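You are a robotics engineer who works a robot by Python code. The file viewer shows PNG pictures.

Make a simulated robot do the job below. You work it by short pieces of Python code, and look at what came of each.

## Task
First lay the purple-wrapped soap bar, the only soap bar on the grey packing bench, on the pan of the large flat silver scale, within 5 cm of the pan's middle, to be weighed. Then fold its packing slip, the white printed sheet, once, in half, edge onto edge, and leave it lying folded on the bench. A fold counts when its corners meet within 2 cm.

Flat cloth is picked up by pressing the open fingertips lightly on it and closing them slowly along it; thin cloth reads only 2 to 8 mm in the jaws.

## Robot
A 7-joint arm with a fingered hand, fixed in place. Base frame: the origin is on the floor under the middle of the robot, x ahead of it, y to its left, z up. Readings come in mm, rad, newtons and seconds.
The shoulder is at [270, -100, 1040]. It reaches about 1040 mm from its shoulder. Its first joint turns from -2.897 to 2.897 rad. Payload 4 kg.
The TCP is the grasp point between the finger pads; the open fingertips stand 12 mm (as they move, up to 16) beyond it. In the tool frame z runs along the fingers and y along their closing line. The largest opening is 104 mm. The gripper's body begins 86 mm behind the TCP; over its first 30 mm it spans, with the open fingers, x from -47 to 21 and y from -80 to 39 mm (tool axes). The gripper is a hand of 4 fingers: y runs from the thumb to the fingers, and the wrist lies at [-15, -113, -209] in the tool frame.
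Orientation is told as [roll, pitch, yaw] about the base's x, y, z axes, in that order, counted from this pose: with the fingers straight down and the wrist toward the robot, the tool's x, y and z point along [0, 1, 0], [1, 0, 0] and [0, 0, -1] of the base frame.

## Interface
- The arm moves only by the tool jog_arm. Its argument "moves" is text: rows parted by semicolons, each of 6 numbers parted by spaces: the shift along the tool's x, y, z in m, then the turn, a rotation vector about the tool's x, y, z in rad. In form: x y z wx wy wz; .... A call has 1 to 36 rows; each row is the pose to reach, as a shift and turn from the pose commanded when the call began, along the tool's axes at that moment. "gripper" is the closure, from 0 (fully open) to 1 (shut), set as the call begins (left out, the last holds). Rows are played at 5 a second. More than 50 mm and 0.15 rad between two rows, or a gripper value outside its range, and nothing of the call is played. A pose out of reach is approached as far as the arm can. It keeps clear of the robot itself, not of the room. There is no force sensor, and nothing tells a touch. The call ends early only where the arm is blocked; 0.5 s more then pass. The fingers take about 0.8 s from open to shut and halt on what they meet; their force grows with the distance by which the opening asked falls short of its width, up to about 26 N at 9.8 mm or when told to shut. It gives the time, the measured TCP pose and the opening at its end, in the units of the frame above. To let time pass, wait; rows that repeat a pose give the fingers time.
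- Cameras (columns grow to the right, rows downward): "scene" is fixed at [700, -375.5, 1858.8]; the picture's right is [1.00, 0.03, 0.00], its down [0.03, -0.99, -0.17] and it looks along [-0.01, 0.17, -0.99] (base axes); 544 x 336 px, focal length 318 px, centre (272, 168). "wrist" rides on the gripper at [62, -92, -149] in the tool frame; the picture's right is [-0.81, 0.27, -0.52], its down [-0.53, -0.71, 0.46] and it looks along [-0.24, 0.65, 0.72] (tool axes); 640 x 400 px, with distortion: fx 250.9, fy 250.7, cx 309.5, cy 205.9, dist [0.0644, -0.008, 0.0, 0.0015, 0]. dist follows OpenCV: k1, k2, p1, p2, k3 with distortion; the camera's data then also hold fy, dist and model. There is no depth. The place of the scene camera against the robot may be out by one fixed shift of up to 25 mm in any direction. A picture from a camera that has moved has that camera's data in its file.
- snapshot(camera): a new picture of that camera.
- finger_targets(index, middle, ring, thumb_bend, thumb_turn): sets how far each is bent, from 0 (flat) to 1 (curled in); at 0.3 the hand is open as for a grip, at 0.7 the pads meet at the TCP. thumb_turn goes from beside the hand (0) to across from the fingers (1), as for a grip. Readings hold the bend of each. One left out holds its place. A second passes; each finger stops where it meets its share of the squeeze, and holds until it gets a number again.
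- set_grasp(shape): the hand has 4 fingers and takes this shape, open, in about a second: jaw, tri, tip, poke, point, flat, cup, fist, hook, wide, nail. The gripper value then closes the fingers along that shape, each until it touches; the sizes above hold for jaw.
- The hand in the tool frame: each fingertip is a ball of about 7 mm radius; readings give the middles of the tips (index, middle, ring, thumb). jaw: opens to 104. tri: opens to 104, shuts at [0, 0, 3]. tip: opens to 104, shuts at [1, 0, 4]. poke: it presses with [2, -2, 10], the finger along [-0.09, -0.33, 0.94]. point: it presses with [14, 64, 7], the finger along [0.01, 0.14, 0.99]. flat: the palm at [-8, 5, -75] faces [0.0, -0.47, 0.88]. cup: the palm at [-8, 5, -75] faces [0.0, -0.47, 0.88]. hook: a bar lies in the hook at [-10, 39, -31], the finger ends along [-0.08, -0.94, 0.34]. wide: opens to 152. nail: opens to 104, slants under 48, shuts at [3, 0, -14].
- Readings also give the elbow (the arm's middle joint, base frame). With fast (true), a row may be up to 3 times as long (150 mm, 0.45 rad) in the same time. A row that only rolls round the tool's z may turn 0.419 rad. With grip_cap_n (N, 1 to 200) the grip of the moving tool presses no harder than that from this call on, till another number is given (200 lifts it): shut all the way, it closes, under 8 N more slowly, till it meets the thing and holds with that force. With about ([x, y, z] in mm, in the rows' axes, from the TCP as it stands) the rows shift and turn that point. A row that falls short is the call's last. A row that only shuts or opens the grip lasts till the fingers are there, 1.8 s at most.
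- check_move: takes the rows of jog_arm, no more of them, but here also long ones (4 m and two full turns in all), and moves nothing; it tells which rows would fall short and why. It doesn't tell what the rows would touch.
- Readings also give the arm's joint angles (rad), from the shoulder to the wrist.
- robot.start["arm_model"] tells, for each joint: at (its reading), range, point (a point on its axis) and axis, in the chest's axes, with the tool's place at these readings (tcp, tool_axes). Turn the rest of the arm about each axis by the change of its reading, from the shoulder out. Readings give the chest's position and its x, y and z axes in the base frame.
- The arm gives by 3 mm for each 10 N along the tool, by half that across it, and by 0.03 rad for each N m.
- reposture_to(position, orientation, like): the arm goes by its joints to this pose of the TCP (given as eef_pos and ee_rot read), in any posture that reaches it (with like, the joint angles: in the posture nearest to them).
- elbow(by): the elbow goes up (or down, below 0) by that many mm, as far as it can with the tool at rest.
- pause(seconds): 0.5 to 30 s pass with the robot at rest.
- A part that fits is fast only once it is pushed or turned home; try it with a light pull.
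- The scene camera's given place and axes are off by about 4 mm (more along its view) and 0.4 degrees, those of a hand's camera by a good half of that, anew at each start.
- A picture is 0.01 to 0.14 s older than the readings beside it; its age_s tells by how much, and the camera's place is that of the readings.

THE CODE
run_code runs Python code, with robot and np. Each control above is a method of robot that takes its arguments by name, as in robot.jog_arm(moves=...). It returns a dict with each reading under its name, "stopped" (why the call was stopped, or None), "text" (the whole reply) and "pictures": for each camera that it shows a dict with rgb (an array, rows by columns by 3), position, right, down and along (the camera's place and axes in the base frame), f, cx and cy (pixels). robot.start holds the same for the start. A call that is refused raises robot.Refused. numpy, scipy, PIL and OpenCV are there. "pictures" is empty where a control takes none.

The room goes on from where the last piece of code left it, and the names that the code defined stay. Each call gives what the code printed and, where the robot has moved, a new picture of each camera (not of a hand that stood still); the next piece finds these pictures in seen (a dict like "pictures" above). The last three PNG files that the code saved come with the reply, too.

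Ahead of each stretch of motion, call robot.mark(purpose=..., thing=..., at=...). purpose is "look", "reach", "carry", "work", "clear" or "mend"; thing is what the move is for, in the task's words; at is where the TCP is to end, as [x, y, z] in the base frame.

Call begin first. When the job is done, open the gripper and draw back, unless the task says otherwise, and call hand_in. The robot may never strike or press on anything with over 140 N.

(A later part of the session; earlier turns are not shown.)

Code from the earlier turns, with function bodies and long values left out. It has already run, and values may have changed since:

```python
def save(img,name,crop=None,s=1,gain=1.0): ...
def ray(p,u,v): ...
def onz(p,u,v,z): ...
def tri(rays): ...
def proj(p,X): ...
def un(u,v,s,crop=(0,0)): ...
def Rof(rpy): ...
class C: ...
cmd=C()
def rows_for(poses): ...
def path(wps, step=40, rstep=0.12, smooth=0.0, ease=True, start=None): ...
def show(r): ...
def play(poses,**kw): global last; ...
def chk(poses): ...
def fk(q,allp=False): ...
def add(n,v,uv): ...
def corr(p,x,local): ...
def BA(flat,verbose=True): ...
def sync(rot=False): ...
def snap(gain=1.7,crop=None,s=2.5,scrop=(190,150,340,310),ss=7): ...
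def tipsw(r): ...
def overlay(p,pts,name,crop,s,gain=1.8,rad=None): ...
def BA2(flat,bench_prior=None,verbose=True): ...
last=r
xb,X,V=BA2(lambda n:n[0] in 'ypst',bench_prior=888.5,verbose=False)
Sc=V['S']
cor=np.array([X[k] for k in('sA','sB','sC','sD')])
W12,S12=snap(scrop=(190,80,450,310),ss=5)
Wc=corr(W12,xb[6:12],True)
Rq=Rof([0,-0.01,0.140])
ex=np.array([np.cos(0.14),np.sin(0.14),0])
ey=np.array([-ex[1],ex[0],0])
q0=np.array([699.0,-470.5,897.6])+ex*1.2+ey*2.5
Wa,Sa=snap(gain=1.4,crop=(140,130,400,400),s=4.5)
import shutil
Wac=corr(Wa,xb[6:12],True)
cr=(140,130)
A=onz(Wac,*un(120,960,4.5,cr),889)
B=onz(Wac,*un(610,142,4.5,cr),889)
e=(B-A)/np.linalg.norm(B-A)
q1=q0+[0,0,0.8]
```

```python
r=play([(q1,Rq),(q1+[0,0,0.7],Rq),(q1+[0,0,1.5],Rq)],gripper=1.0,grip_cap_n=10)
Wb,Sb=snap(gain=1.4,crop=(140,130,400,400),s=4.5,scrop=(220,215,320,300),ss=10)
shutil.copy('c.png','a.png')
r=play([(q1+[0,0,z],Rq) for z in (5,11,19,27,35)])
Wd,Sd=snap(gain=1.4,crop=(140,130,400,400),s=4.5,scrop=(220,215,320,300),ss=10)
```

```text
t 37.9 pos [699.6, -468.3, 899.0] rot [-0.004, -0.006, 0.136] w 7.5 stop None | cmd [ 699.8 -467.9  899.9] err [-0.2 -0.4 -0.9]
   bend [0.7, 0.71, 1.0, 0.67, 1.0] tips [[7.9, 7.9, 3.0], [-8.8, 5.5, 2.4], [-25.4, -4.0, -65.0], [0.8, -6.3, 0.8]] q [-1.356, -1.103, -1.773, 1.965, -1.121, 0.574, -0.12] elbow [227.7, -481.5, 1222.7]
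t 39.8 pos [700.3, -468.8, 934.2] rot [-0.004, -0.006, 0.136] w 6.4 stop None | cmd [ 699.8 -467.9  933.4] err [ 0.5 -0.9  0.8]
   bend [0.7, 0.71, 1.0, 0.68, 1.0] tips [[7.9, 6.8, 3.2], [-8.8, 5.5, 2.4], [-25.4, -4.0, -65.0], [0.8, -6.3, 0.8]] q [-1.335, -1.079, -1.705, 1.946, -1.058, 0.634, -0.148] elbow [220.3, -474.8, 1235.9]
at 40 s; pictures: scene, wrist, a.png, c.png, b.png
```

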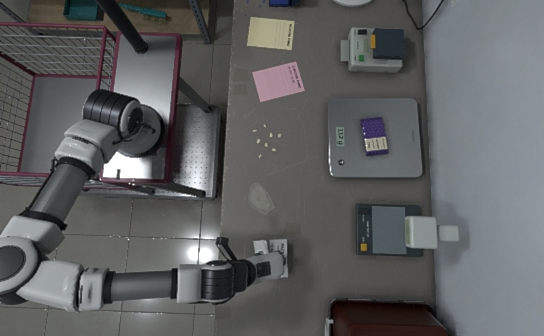

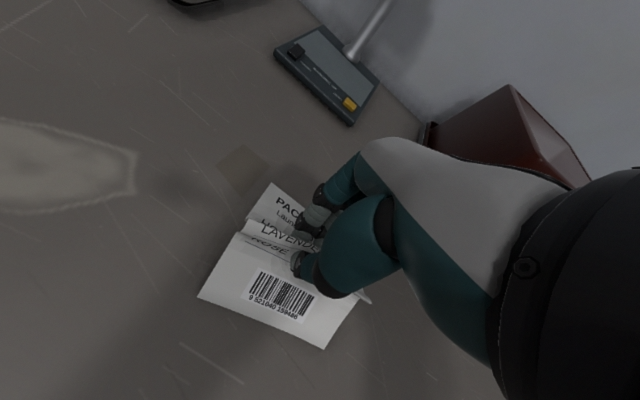

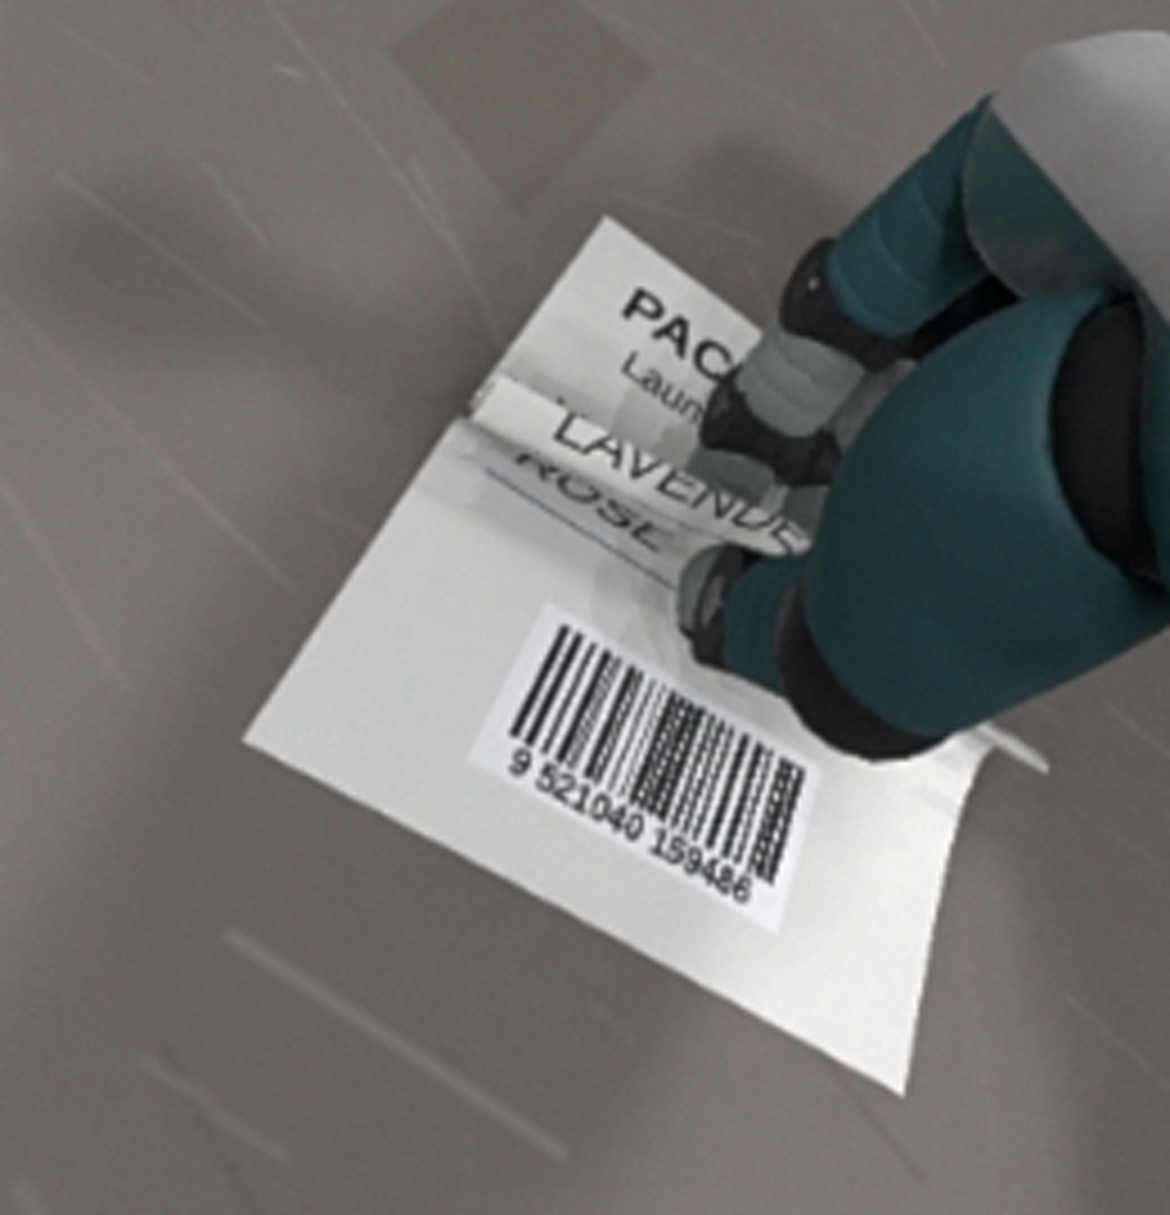

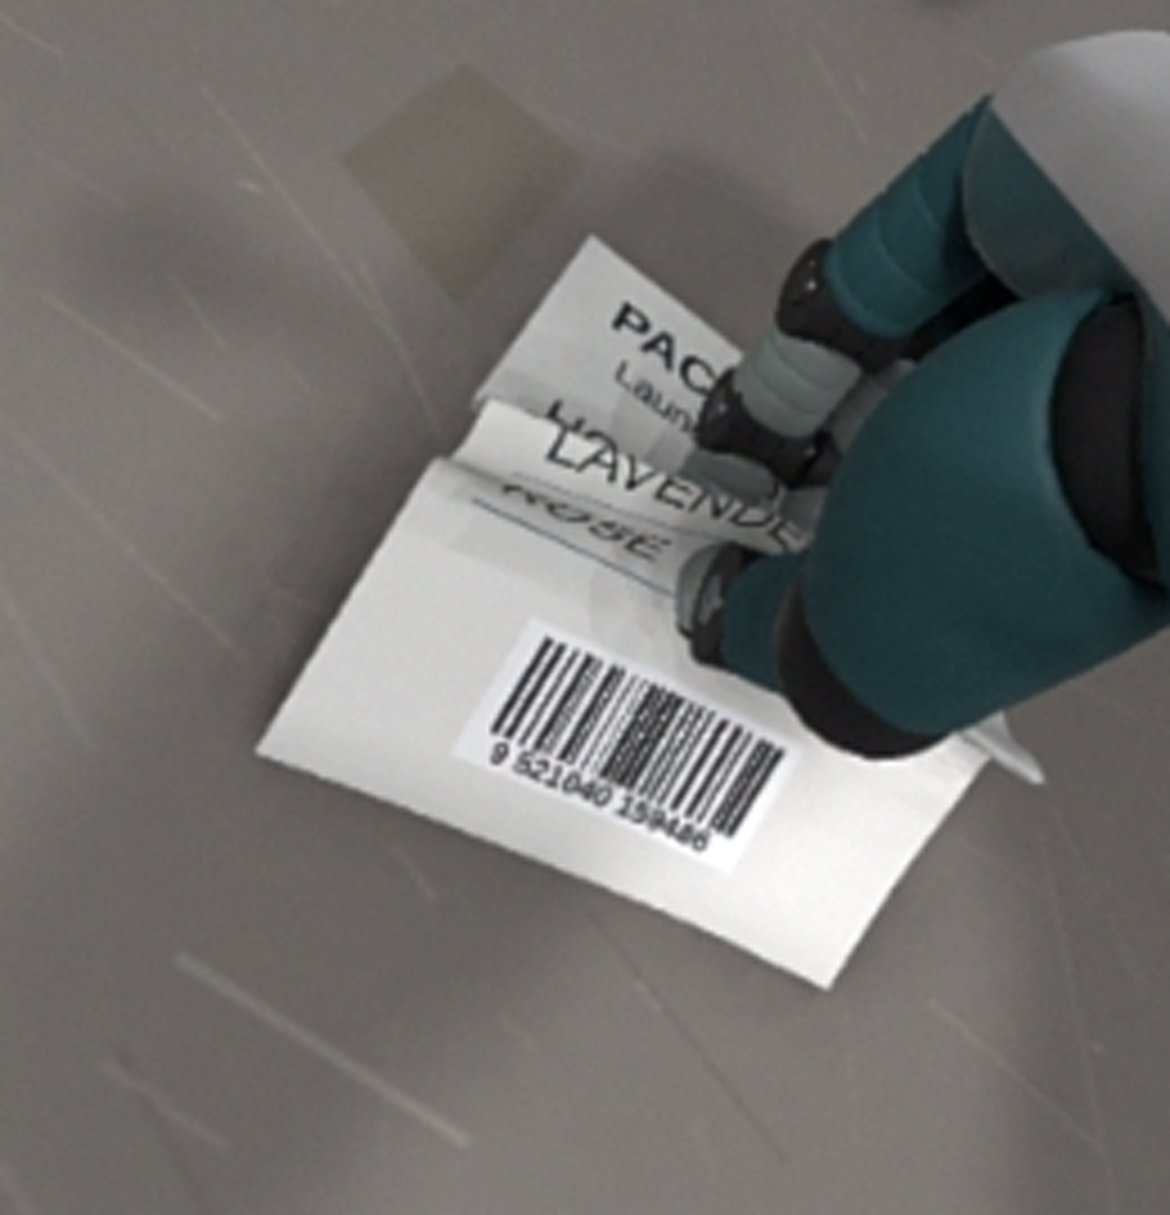

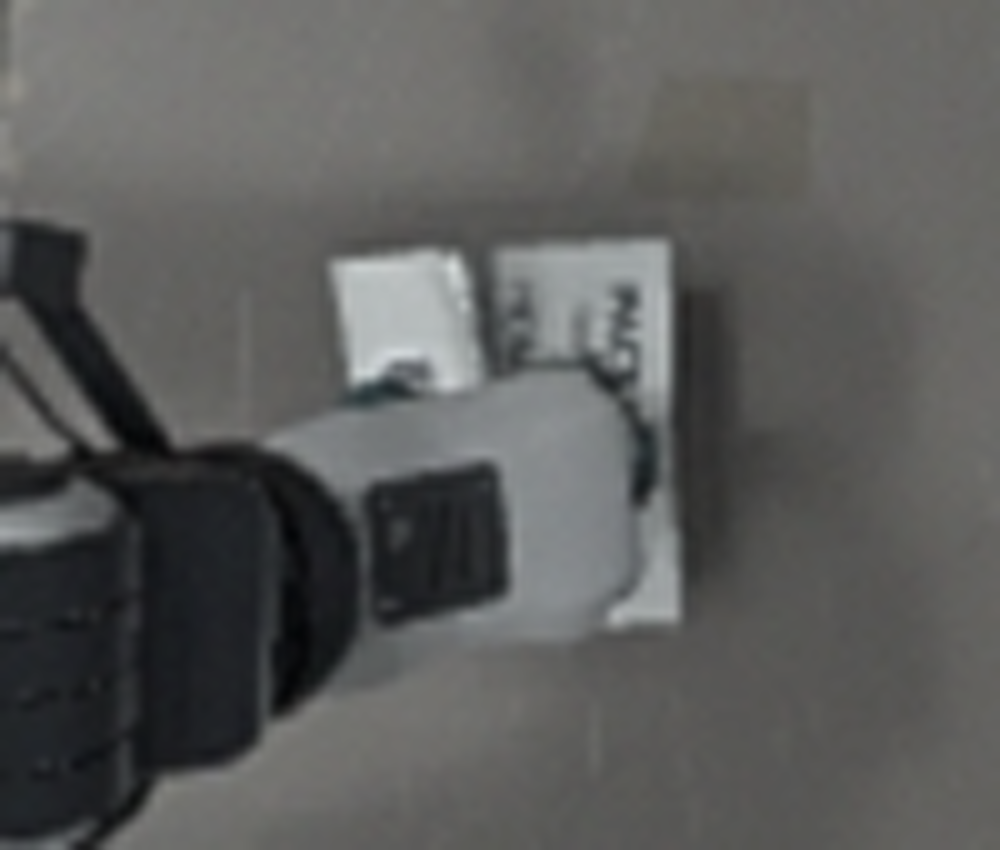

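```python
def T2(Wv,a,b,ws=4.5,wc=(140,130),ss=10,scp=(220,215)):
    Xp,e=tri([ray(corr(Wv,xb[6:12],True),*un(*a,ws,wc)),ray(Sc,*un(*b,ss,scp))])
    Rl=Rof(last['ee_rot']);return Xp,round(e[0],1),Rl.T@(Xp-last['eef_pos'])
for n,a,b in [('A',(256,751),(329,262)),('B',(591,235),(670,238)),('nb',(432,460),(455,250)),('fb',(474,405),(497,247)),('ridge',(488,400),(485,300))]:
    print(n,T2(Wd,a,b))
save(Wd['rgb'],'c.png',crop=(215,190,330,290),s=12,gain=1.4)
save(Wd['rgb'],'a.png',crop=(300,250,400,360),s=10,gain=1.4)
```

```text
A (array([ 649. , -428.3,  892.4]), np.float64(1.0), array([ 47.2, -45.6,  41.3]))
B (array([ 748.9, -416.9,  915.6]), np.float64(0.8), array([44.9, 55.1, 18.8]))
nb (array([ 686.8, -421.5,  923. ]), np.float64(1.4), array([48.8, -7.1, 11. ]))
fb (array([ 698.9, -420.6,  922.7]), np.float64(1.0), array([48. ,  5. , 11.3]))
ridge (array([ 695.4, -428.3,  933.4]), np.float64(7.6), array([40.8,  0.6,  0.7]))
at 40 s; pictures: c.png, a.png
```

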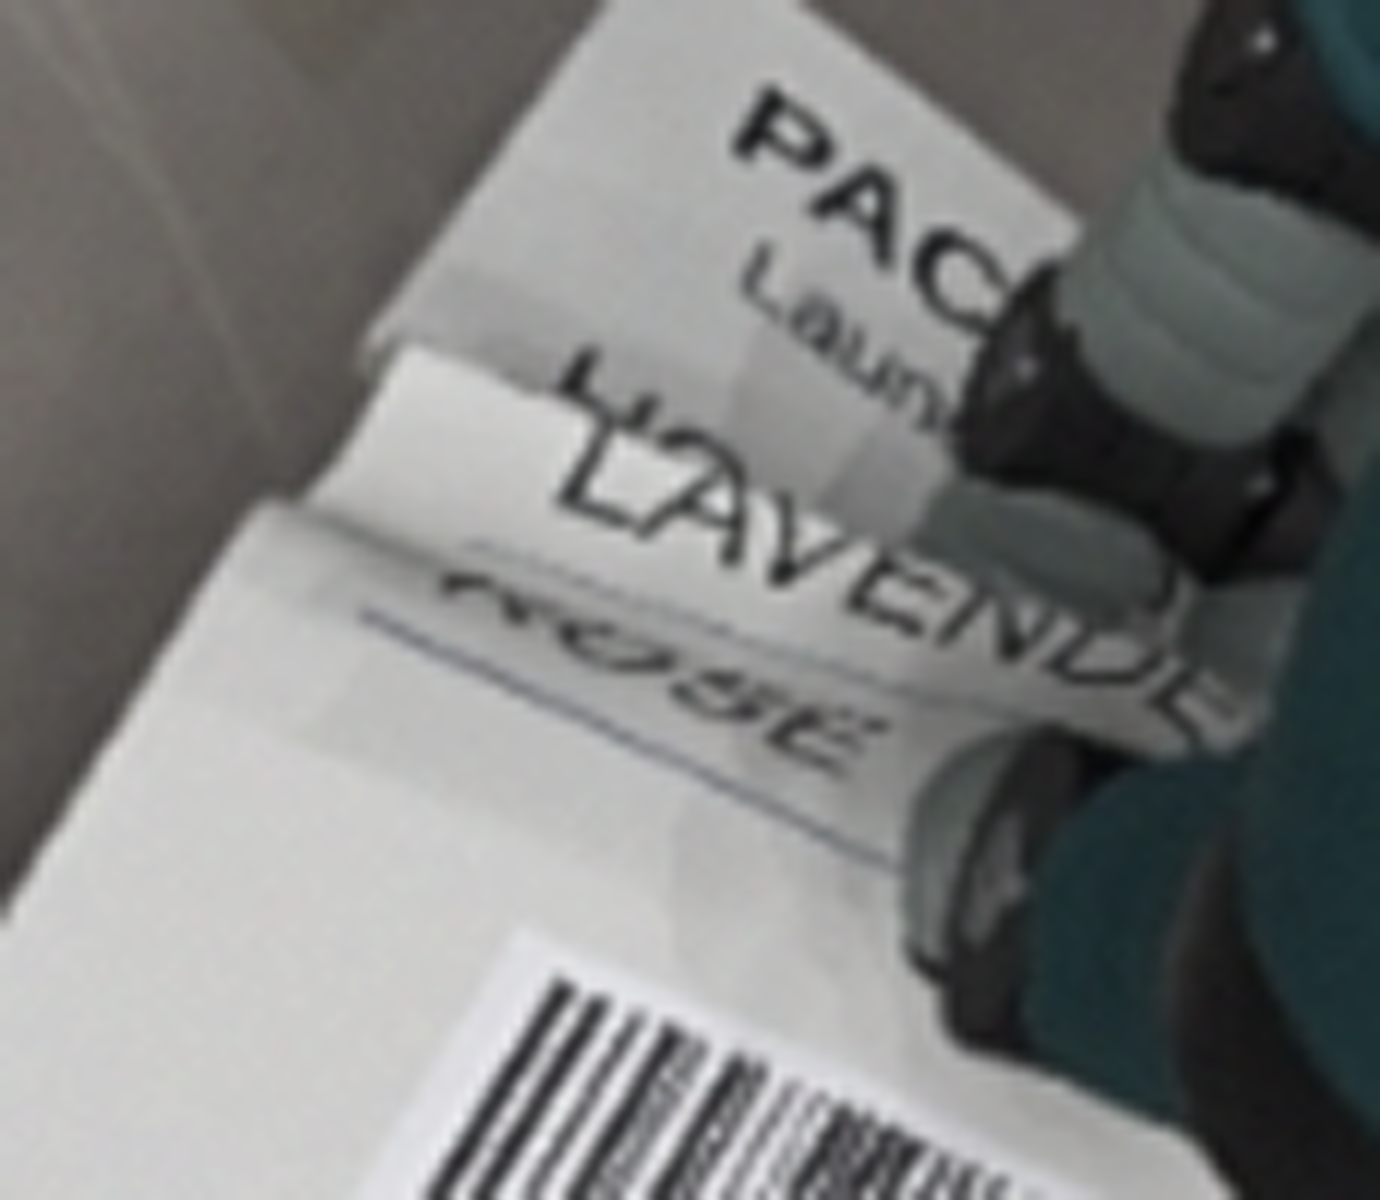

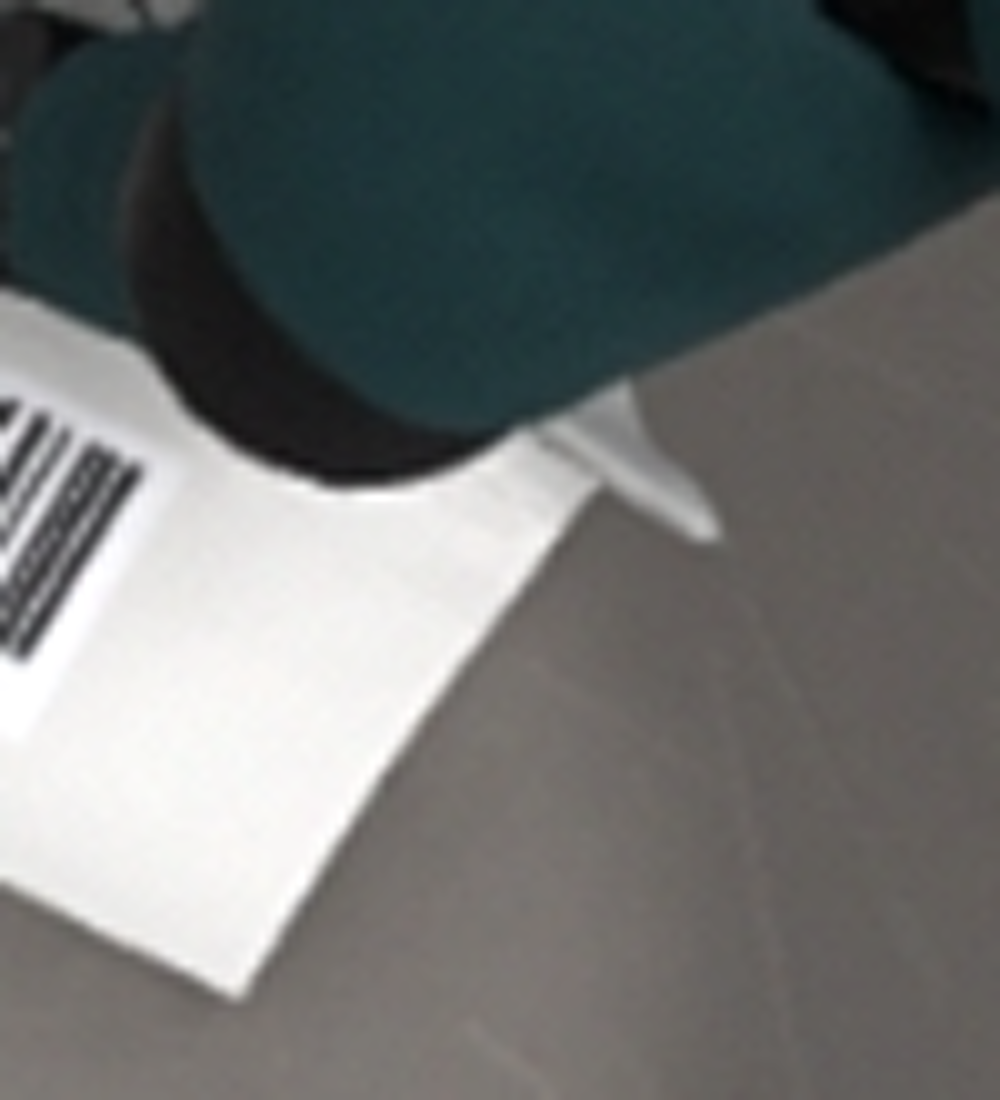

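```python
def Rt(deg): return Rof([0,np.radians(deg),0.140])
base=np.array([q0[0],q0[1],0.])
def Pq(s,z): return base+ex*s+[0,0,z]
p_up=path([(Pq(2,952),Rt(-14)),(Pq(4,962),Rt(-54))],step=25,rstep=0.12,smooth=1.0)
chk(p_up+[(Pq(-20,935),Rt(-48)),(Pq(-55,912),Rt(-35)),(Pq(-55,965),Rt(0)),(Pq(-50,960),Rt(68)),(Pq(10,908),Rt(40))])
robot.mark(purpose='work',thing='packing slip',at=list(Pq(4,962)))
r=play(p_up)
We,Se=snap(gain=1.4,crop=(140,130,400,400),s=4.5,scrop=(220,215,320,300),ss=10)
```

```text
every row is in reach
fingertips at the last pose, as now bent (base frame): [[712.0, -459.0, 901.0], [715.0, -476.0, 902.0], [752.0, -487.0, 960.0], [705.0, -467.0, 911.0]]
t 44.3 pos [705.3, -467.8, 961.3] rot [-0.003, -0.938, 0.144] w 5.8 stop None | cmd [ 703.8 -467.3  962. ] err [ 1.5 -0.5 -0.7]
   bend [0.7, 0.71, 1.0, 0.68, 1.0] tips [[7.9, 6.8, 3.2], [-9.3, 4.6, 1.6], [-25.4, -4.0, -65.0], [0.8, -6.3, 0.8]] q [-1.079, -1.447, -1.773, 2.122, 1.203, 0.267, -2.787] elbow [104.8, -489.6, 1082.8]
at 44 s; pictures: scene, wrist, c.png, b.png
```

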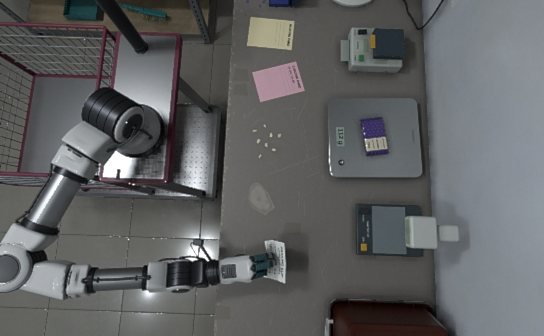

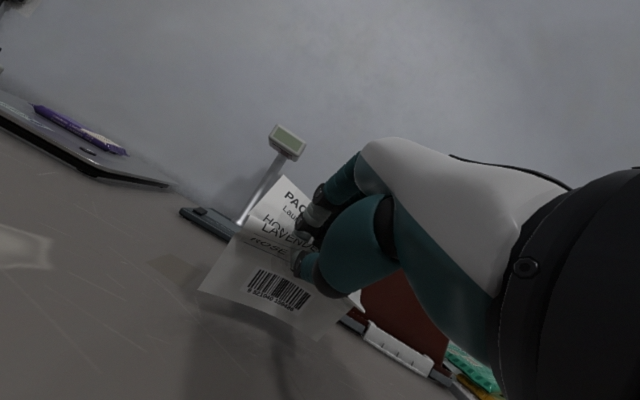

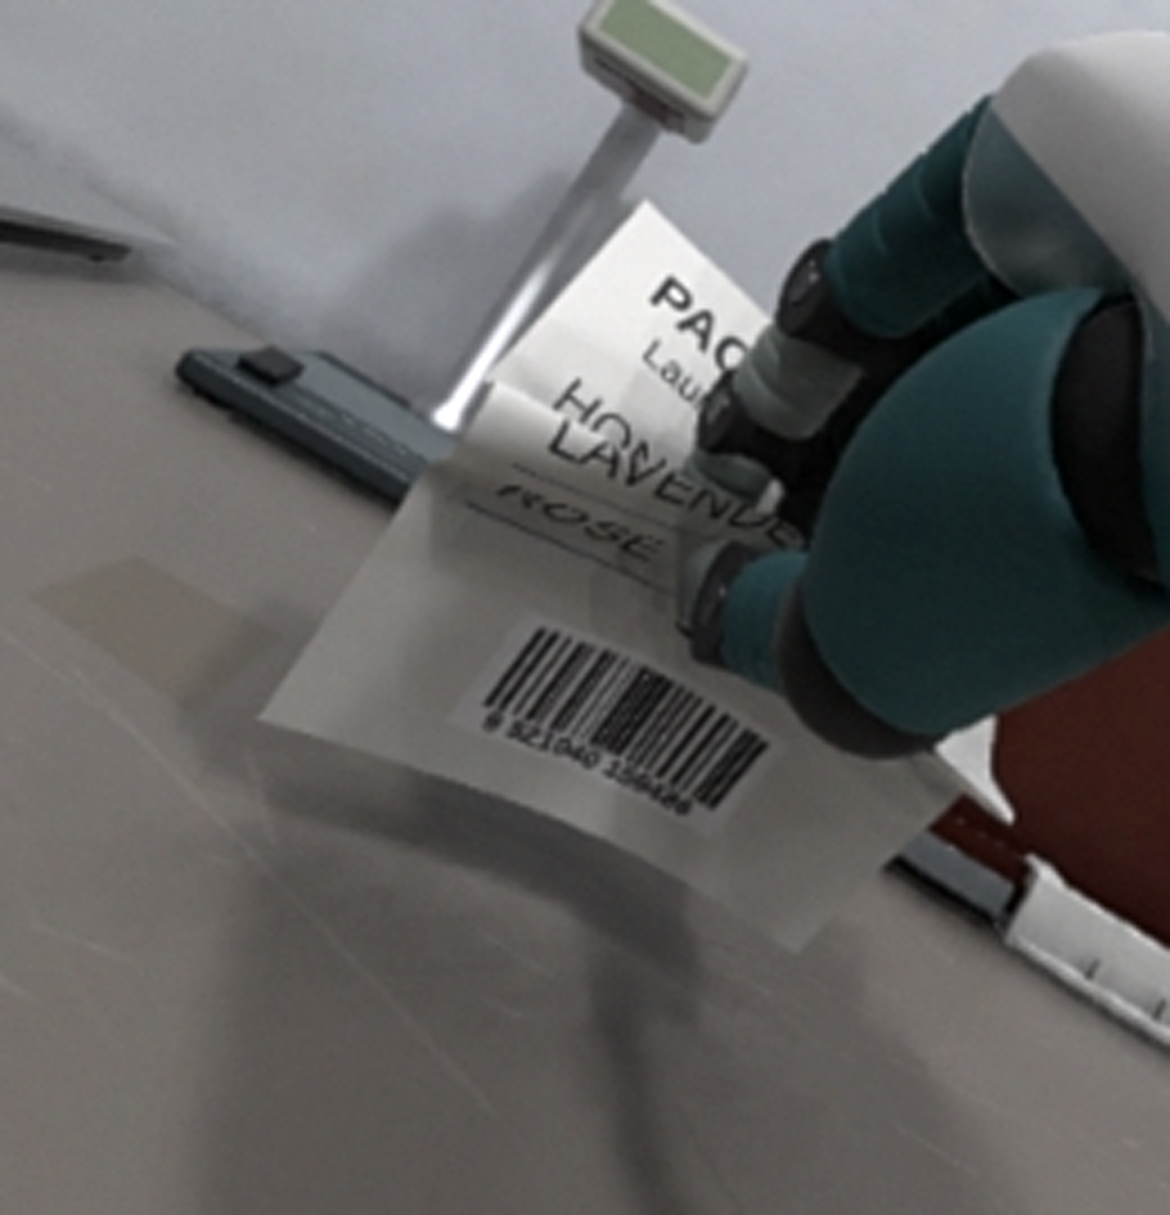

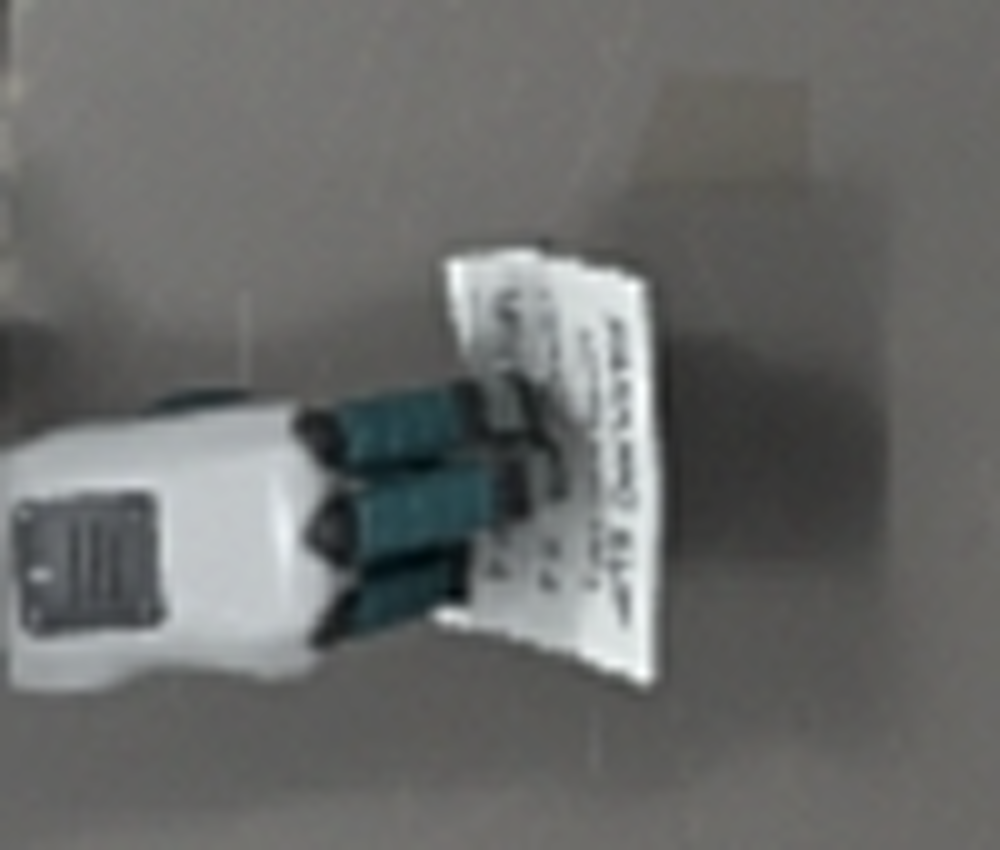

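```python
pw=path([(Pq(-3,947),Rt(-54)),(Pq(-18,931),Rt(-50)),(Pq(-42,915),Rt(-41)),(Pq(-56,908),Rt(-33))],step=9,rstep=0.06,smooth=0.6)
print(len(pw));chk(pw)
robot.mark(purpose='work',thing='packing slip',at=list(Pq(-56,908)))
r=play(pw)
Wf,Sf=snap(gain=1.5,crop=(140,130,400,400),s=4.5,scrop=(220,215,320,300),ss=10)
```

```text
12
every row is in reach
fingertips at the last pose, as now bent (base frame): [[651.0, -468.0, 909.0], [651.0, -485.0, 909.0], [610.0, -506.0, 960.0], [640.0, -476.0, 904.0]]
t 47.1 pos [643.6, -476.2, 906.7] rot [-0.009, -0.57, 0.147] w 5.8 stop None | cmd [ 644.4 -475.7  908. ] err [-0.8 -0.5 -1.3]
   bend [0.7, 0.71, 1.0, 0.68, 1.0] tips [[7.9, 6.8, 3.2], [-9.3, 4.6, 1.6], [-25.4, -4.0, -65.0], [1.1, -5.3, 1.8]] q [-1.087, -1.073, -1.988, 2.157, 1.091, 0.309, -2.529] elbow [125.7, -453.8, 1230.3]
at 47 s; pictures: scene, wrist, c.png, b.png
```

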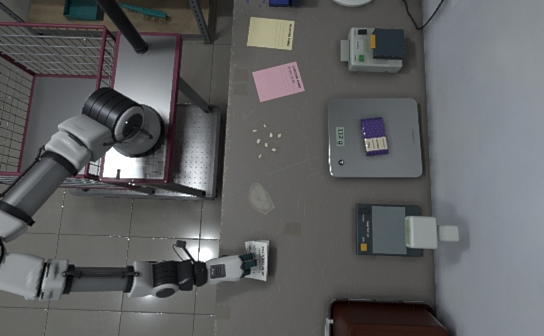

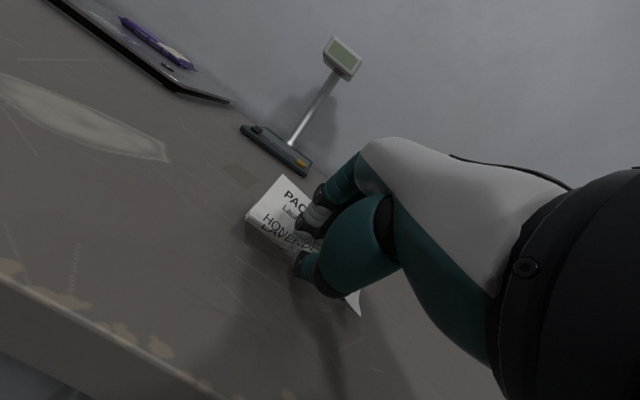

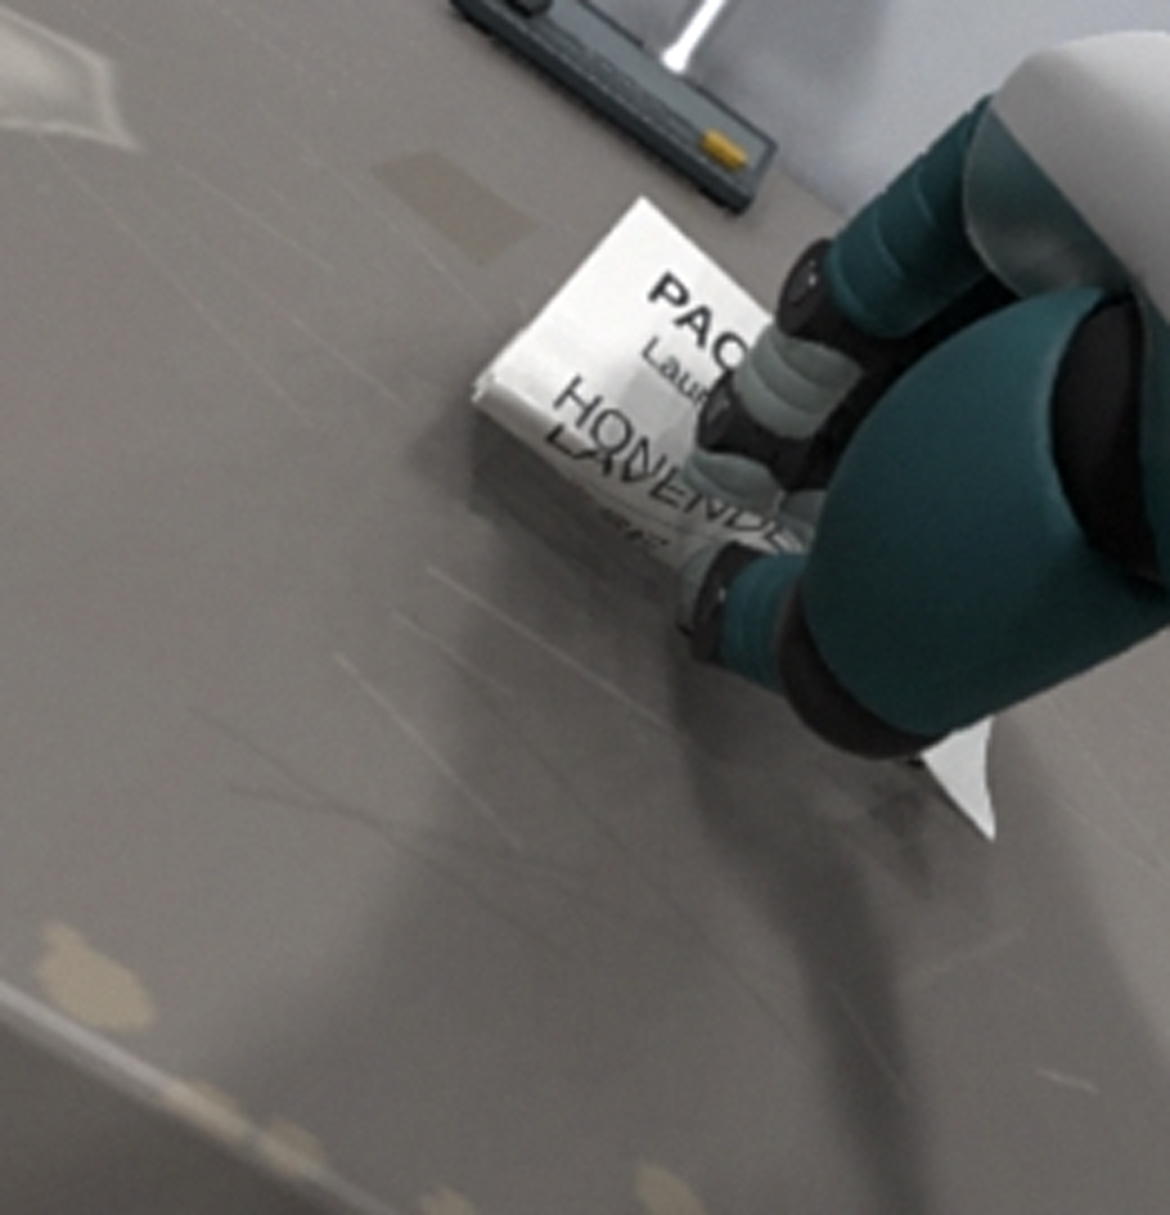

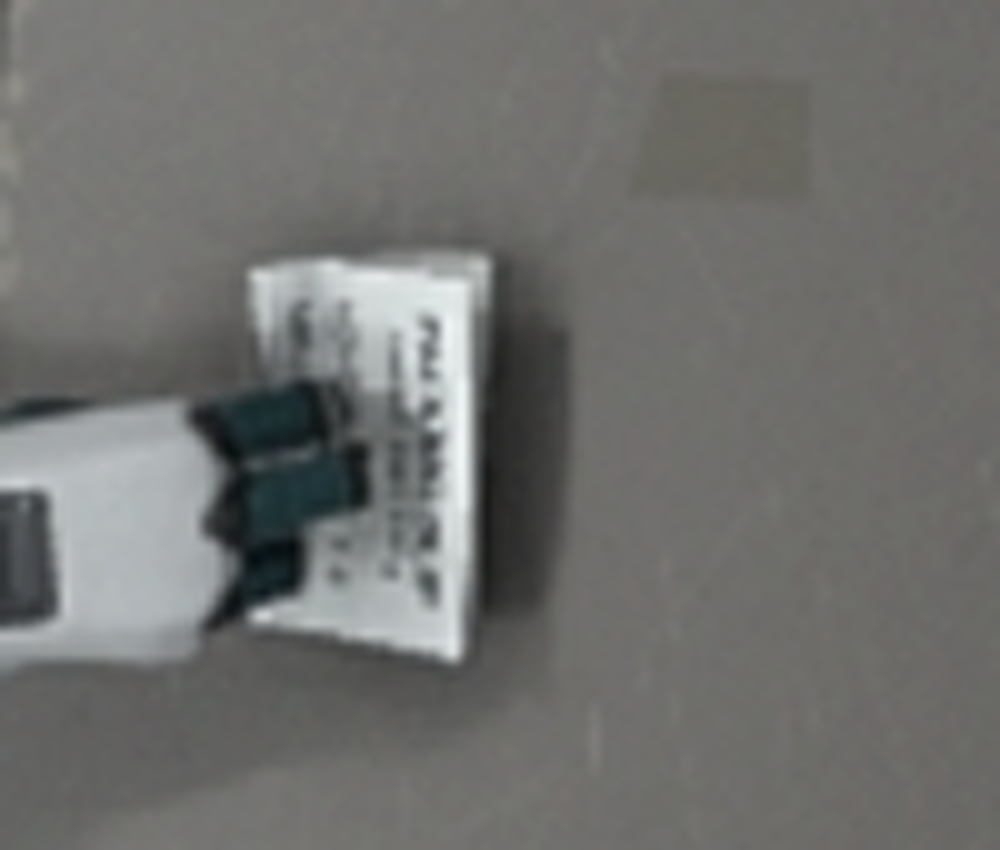

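```python
print('B',T2(Wf,(640,197),(470,280)));print('apexL',T2(Wf,(478,398),(248,272)));print('apexR',T2(Wf,(993,840),(248,622)));print('A',onz(Sc,*un(490,255,10,(220,215)),889))
robot.mark(purpose='work',thing='packing slip',at=list(Pq(-58,910)))
r=play([(Pq(-56.5,909),Rt(-30)),(Pq(-57,910),Rt(-26)),(Pq(-58,910),Rt(-22))],gripper=0.68)
Wg,Sg=snap(gain=1.5,crop=(140,130,400,400),s=4.5,scrop=(220,215,320,300),ss=10)
```

```text
B (array([ 691.6, -428.8,  934.2]), np.float64(1.7), array([39.9, 60.7,  5.8]))
apexL (array([ 626.7, -429.9,  912.7]), np.float64(1.9), array([ 48.2,  -5.1, -10.9]))
apexR (array([ 630.8, -531. ,  898.8]), np.float64(0.5), array([-52.4, -21.6,  -4. ]))
A [ 696.8 -425.8  889. ]
t 48.2 pos [642.5, -477.0, 909.7] rot [-0.002, -0.381, 0.145] w 32.9 stop None | cmd [ 642.4 -476.   910. ] err [ 0.1 -1.  -0.3]
   bend [0.57, 0.57, 0.95, 0.57, 1.0] tips [[9.5, 23.3, 4.5], [-8.8, 23.9, 3.6], [-25.1, -6.8, -56.1], [0.1, -25.1, 2.4]] q [-1.216, -0.841, -2.117, 2.135, 1.045, 0.346, -2.323] elbow [186.4, -422.6, 1303.4]
at 48 s; pictures: scene, wrist, c.png, b.png
```

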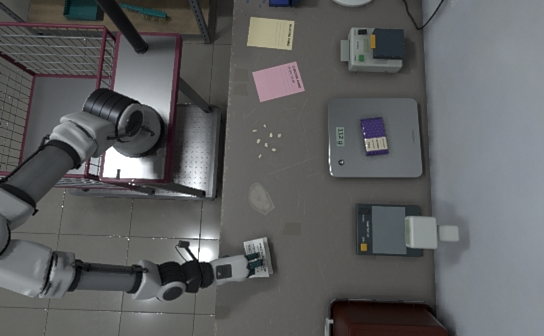

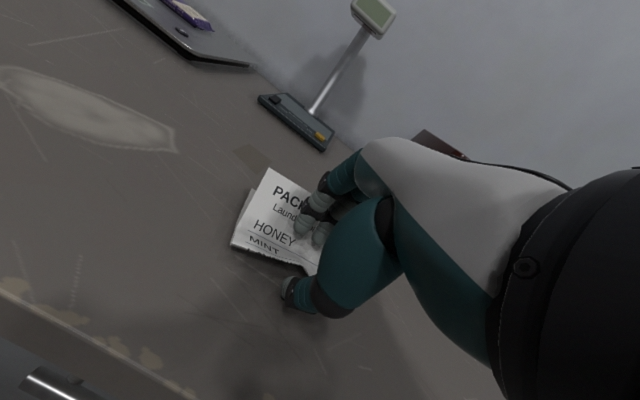

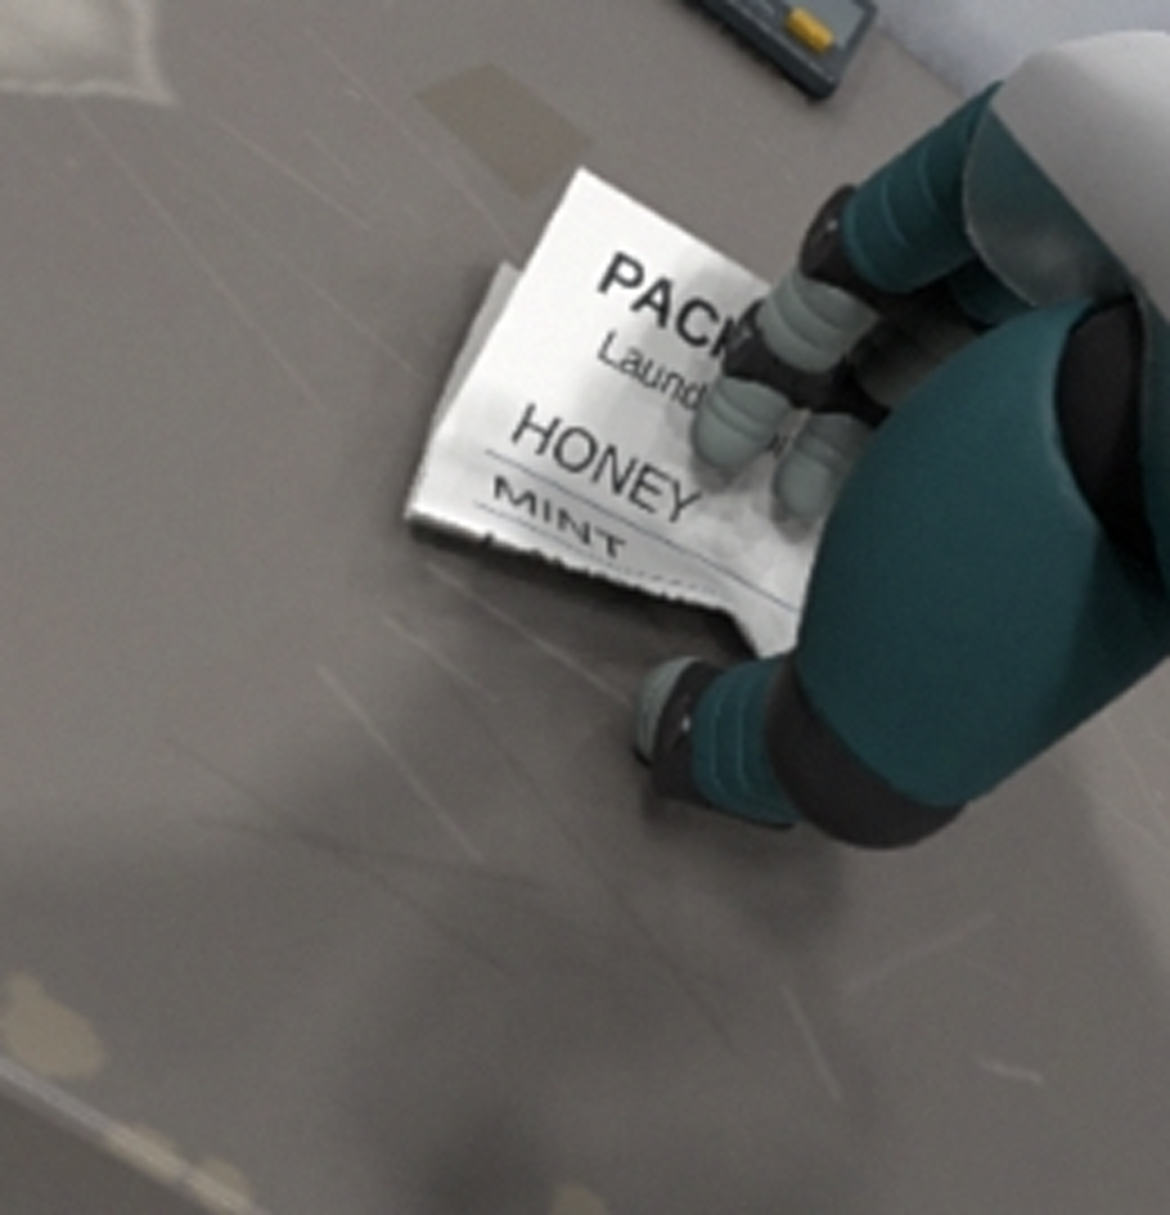

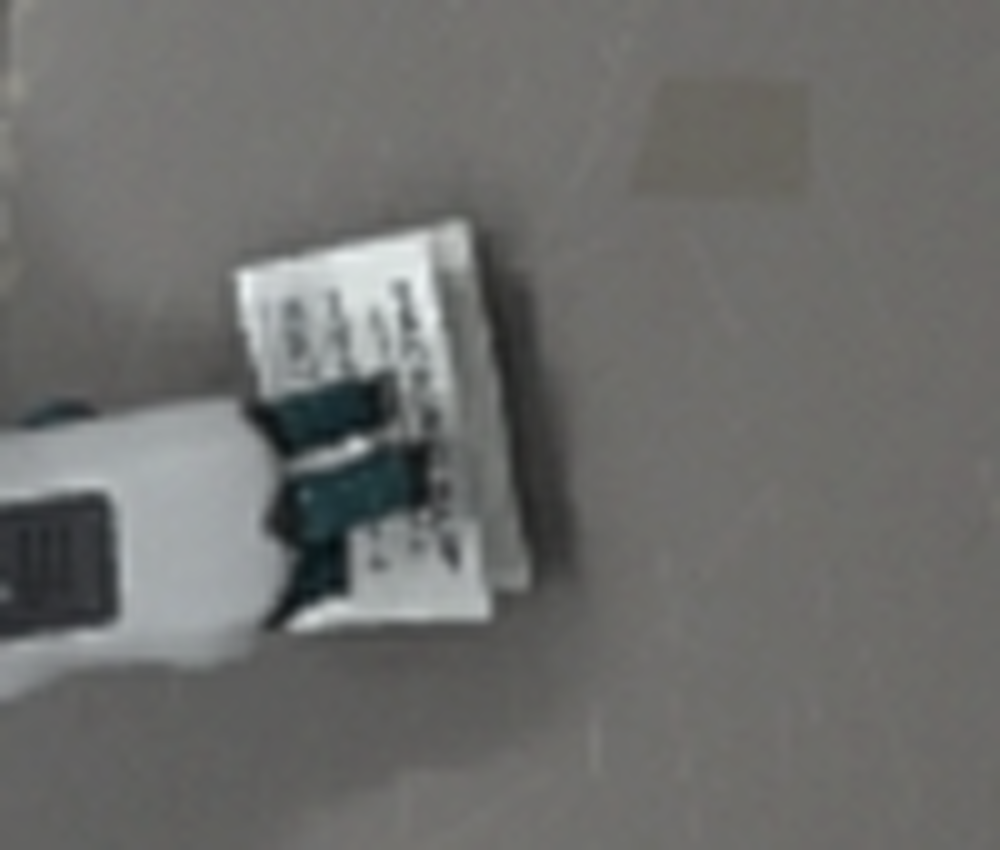

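```python
for n,a,b in [('B',(581,167),(427,230)),('A',(503,262),(468,218)),('apexL',(405,515),(236,270)),('mid',(432,440),(310,255))]: print(n,T2(Wg,a,b))
print(tipsw(last))
print('D',onz(Sc,*un(531,588,10,(220,215)),890),'C',[onz(Sc,*un(492,618,10,(220,215)),z) for z in(910,930,950)])
overlay(corr(Wg,xb[6:12],True),list(tipsw(last)),'c.png',(215,155,345,300),10,gain=1.3,rad=7)
```

```text
B (array([ 678.9, -417.6,  931.5]), np.float64(0.4), array([53.5, 49.5, -3.7]))
A (array([ 690. , -414.7,  900.5]), np.float64(0.0), array([54.8, 48.5, 29.2]))
apexL (array([ 622. , -431.7,  897.8]), np.float64(0.5), array([ 47.8, -17.1,   5.8]))
mid (array([ 643.4, -427. ,  893.8]), np.float64(0.4), array([49.4,  1.6, 17.7]))
[[ 664.2 -464.2  914.2]
 [ 667.  -482.3  915.3]
 [ 619.2 -505.7  959.3]
 [ 620.3 -480.1  898.1]]
D [ 712.3 -520.5  890. ] C [array([ 701.2, -526.1,  910. ]), array([ 701.3, -522.9,  930. ]), array([ 701.3, -519.7,  950. ])]
at 48 s; pictures: c.png
```

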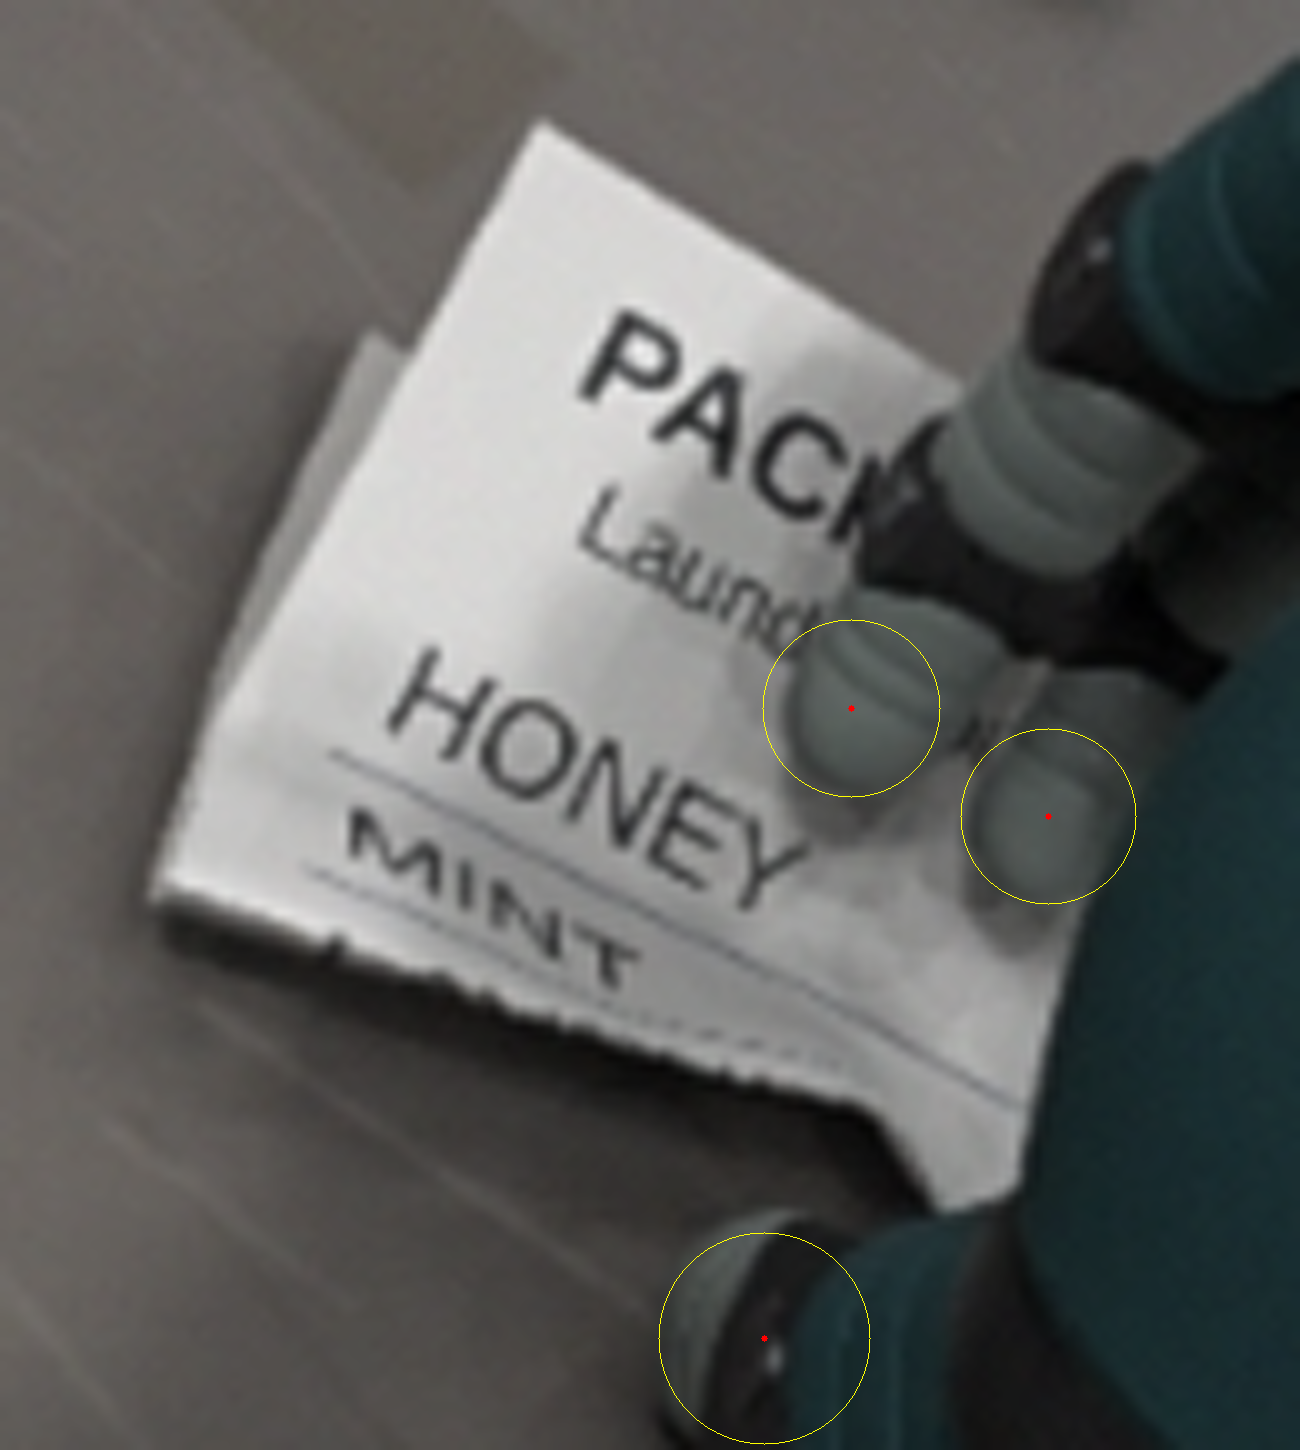

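```python
Wgc=corr(Wg,xb[6:12],True)
print([onz(Wgc,*un(870,1105,10,(215,155)),z) for z in (896,900,904)])
yw=np.radians(11.5)
def Rr(deg,y=None): return Rof([0,np.radians(deg),yw if y is None else y])
tg=np.array([661.5,-474.5,897.5])
def about(fp,R,off): return np.array(fp)-R@np.array(off)
seq=[(about([666,-473.3,916],Rr(-15,0.155),[0,22,4]),Rr(-15,0.155)),
     (about([668,-473,916],Rr(-8,0.17),[0,21,4]),Rr(-8,0.17)),
     (about([673,-472,914],Rr(-2,0.19),[0,20,4]),Rr(-2,0.19)),
     (about([678,-471,908],Rr(0),[0,20,4]),Rr(0)),
     (tg+[-0.5,0,7],Rr(0)),(tg+[0,0,2.5],Rr(0)),(tg,Rr(0)),(tg,Rr(0))]
for p,R in seq: print(p,p+R@[0,-21,3])
robot.mark(purpose='work',thing='packing slip',at=list(tg))
r=play(seq,gripper=0.74)
Wh,Sh=snap(gain=1.4,crop=(140,130,400,400),s=4.5,scrop=(220,215,320,300),ss=10)
```

```text
[array([ 649. , -482.9,  896. ]), array([ 643.9, -481.4,  900. ]), array([ 638.8, -479.8,  904. ])]
[ 644.  -476.7  914.2] [ 624.7 -479.8  905.8]
[ 647.  -476.6  917. ] [ 626.9 -480.1  911.1]
[ 653.2 -475.8  917.3] [ 632.7 -479.7  913.6]
[ 658.4 -475.   912. ] [ 637.8 -479.2  909. ]
[ 661.  -474.5  904.5] [ 640.4 -478.7  901.5]
[ 661.5 -474.5  900. ] [ 640.9 -478.7  897. ]
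[ 661.5 -474.5  897.5] [ 640.9 -478.7  894.5]
[ 661.5 -474.5  897.5] [ 640.9 -478.7  894.5]
t 50.3 pos [664.5, -473.9, 899.4] rot [-0.003, 0.001, 0.199] w 27.8 stop None | cmd [ 661.5 -474.5  897.5] err [3.  0.6 1.9]
   bend [0.6, 0.6, 0.95, 0.59, 1.0] tips [[8.8, 20.8, 4.3], [-8.0, 20.9, 4.1], [-24.7, -7.0, -54.2], [0.5, -22.0, 2.7]] q [-1.628, -0.621, -2.433, 1.995, 0.499, 0.414, -1.599] elbow [313.9, -368.0, 1366.7]
at 50 s; pictures: scene, wrist, c.png, b.png
```

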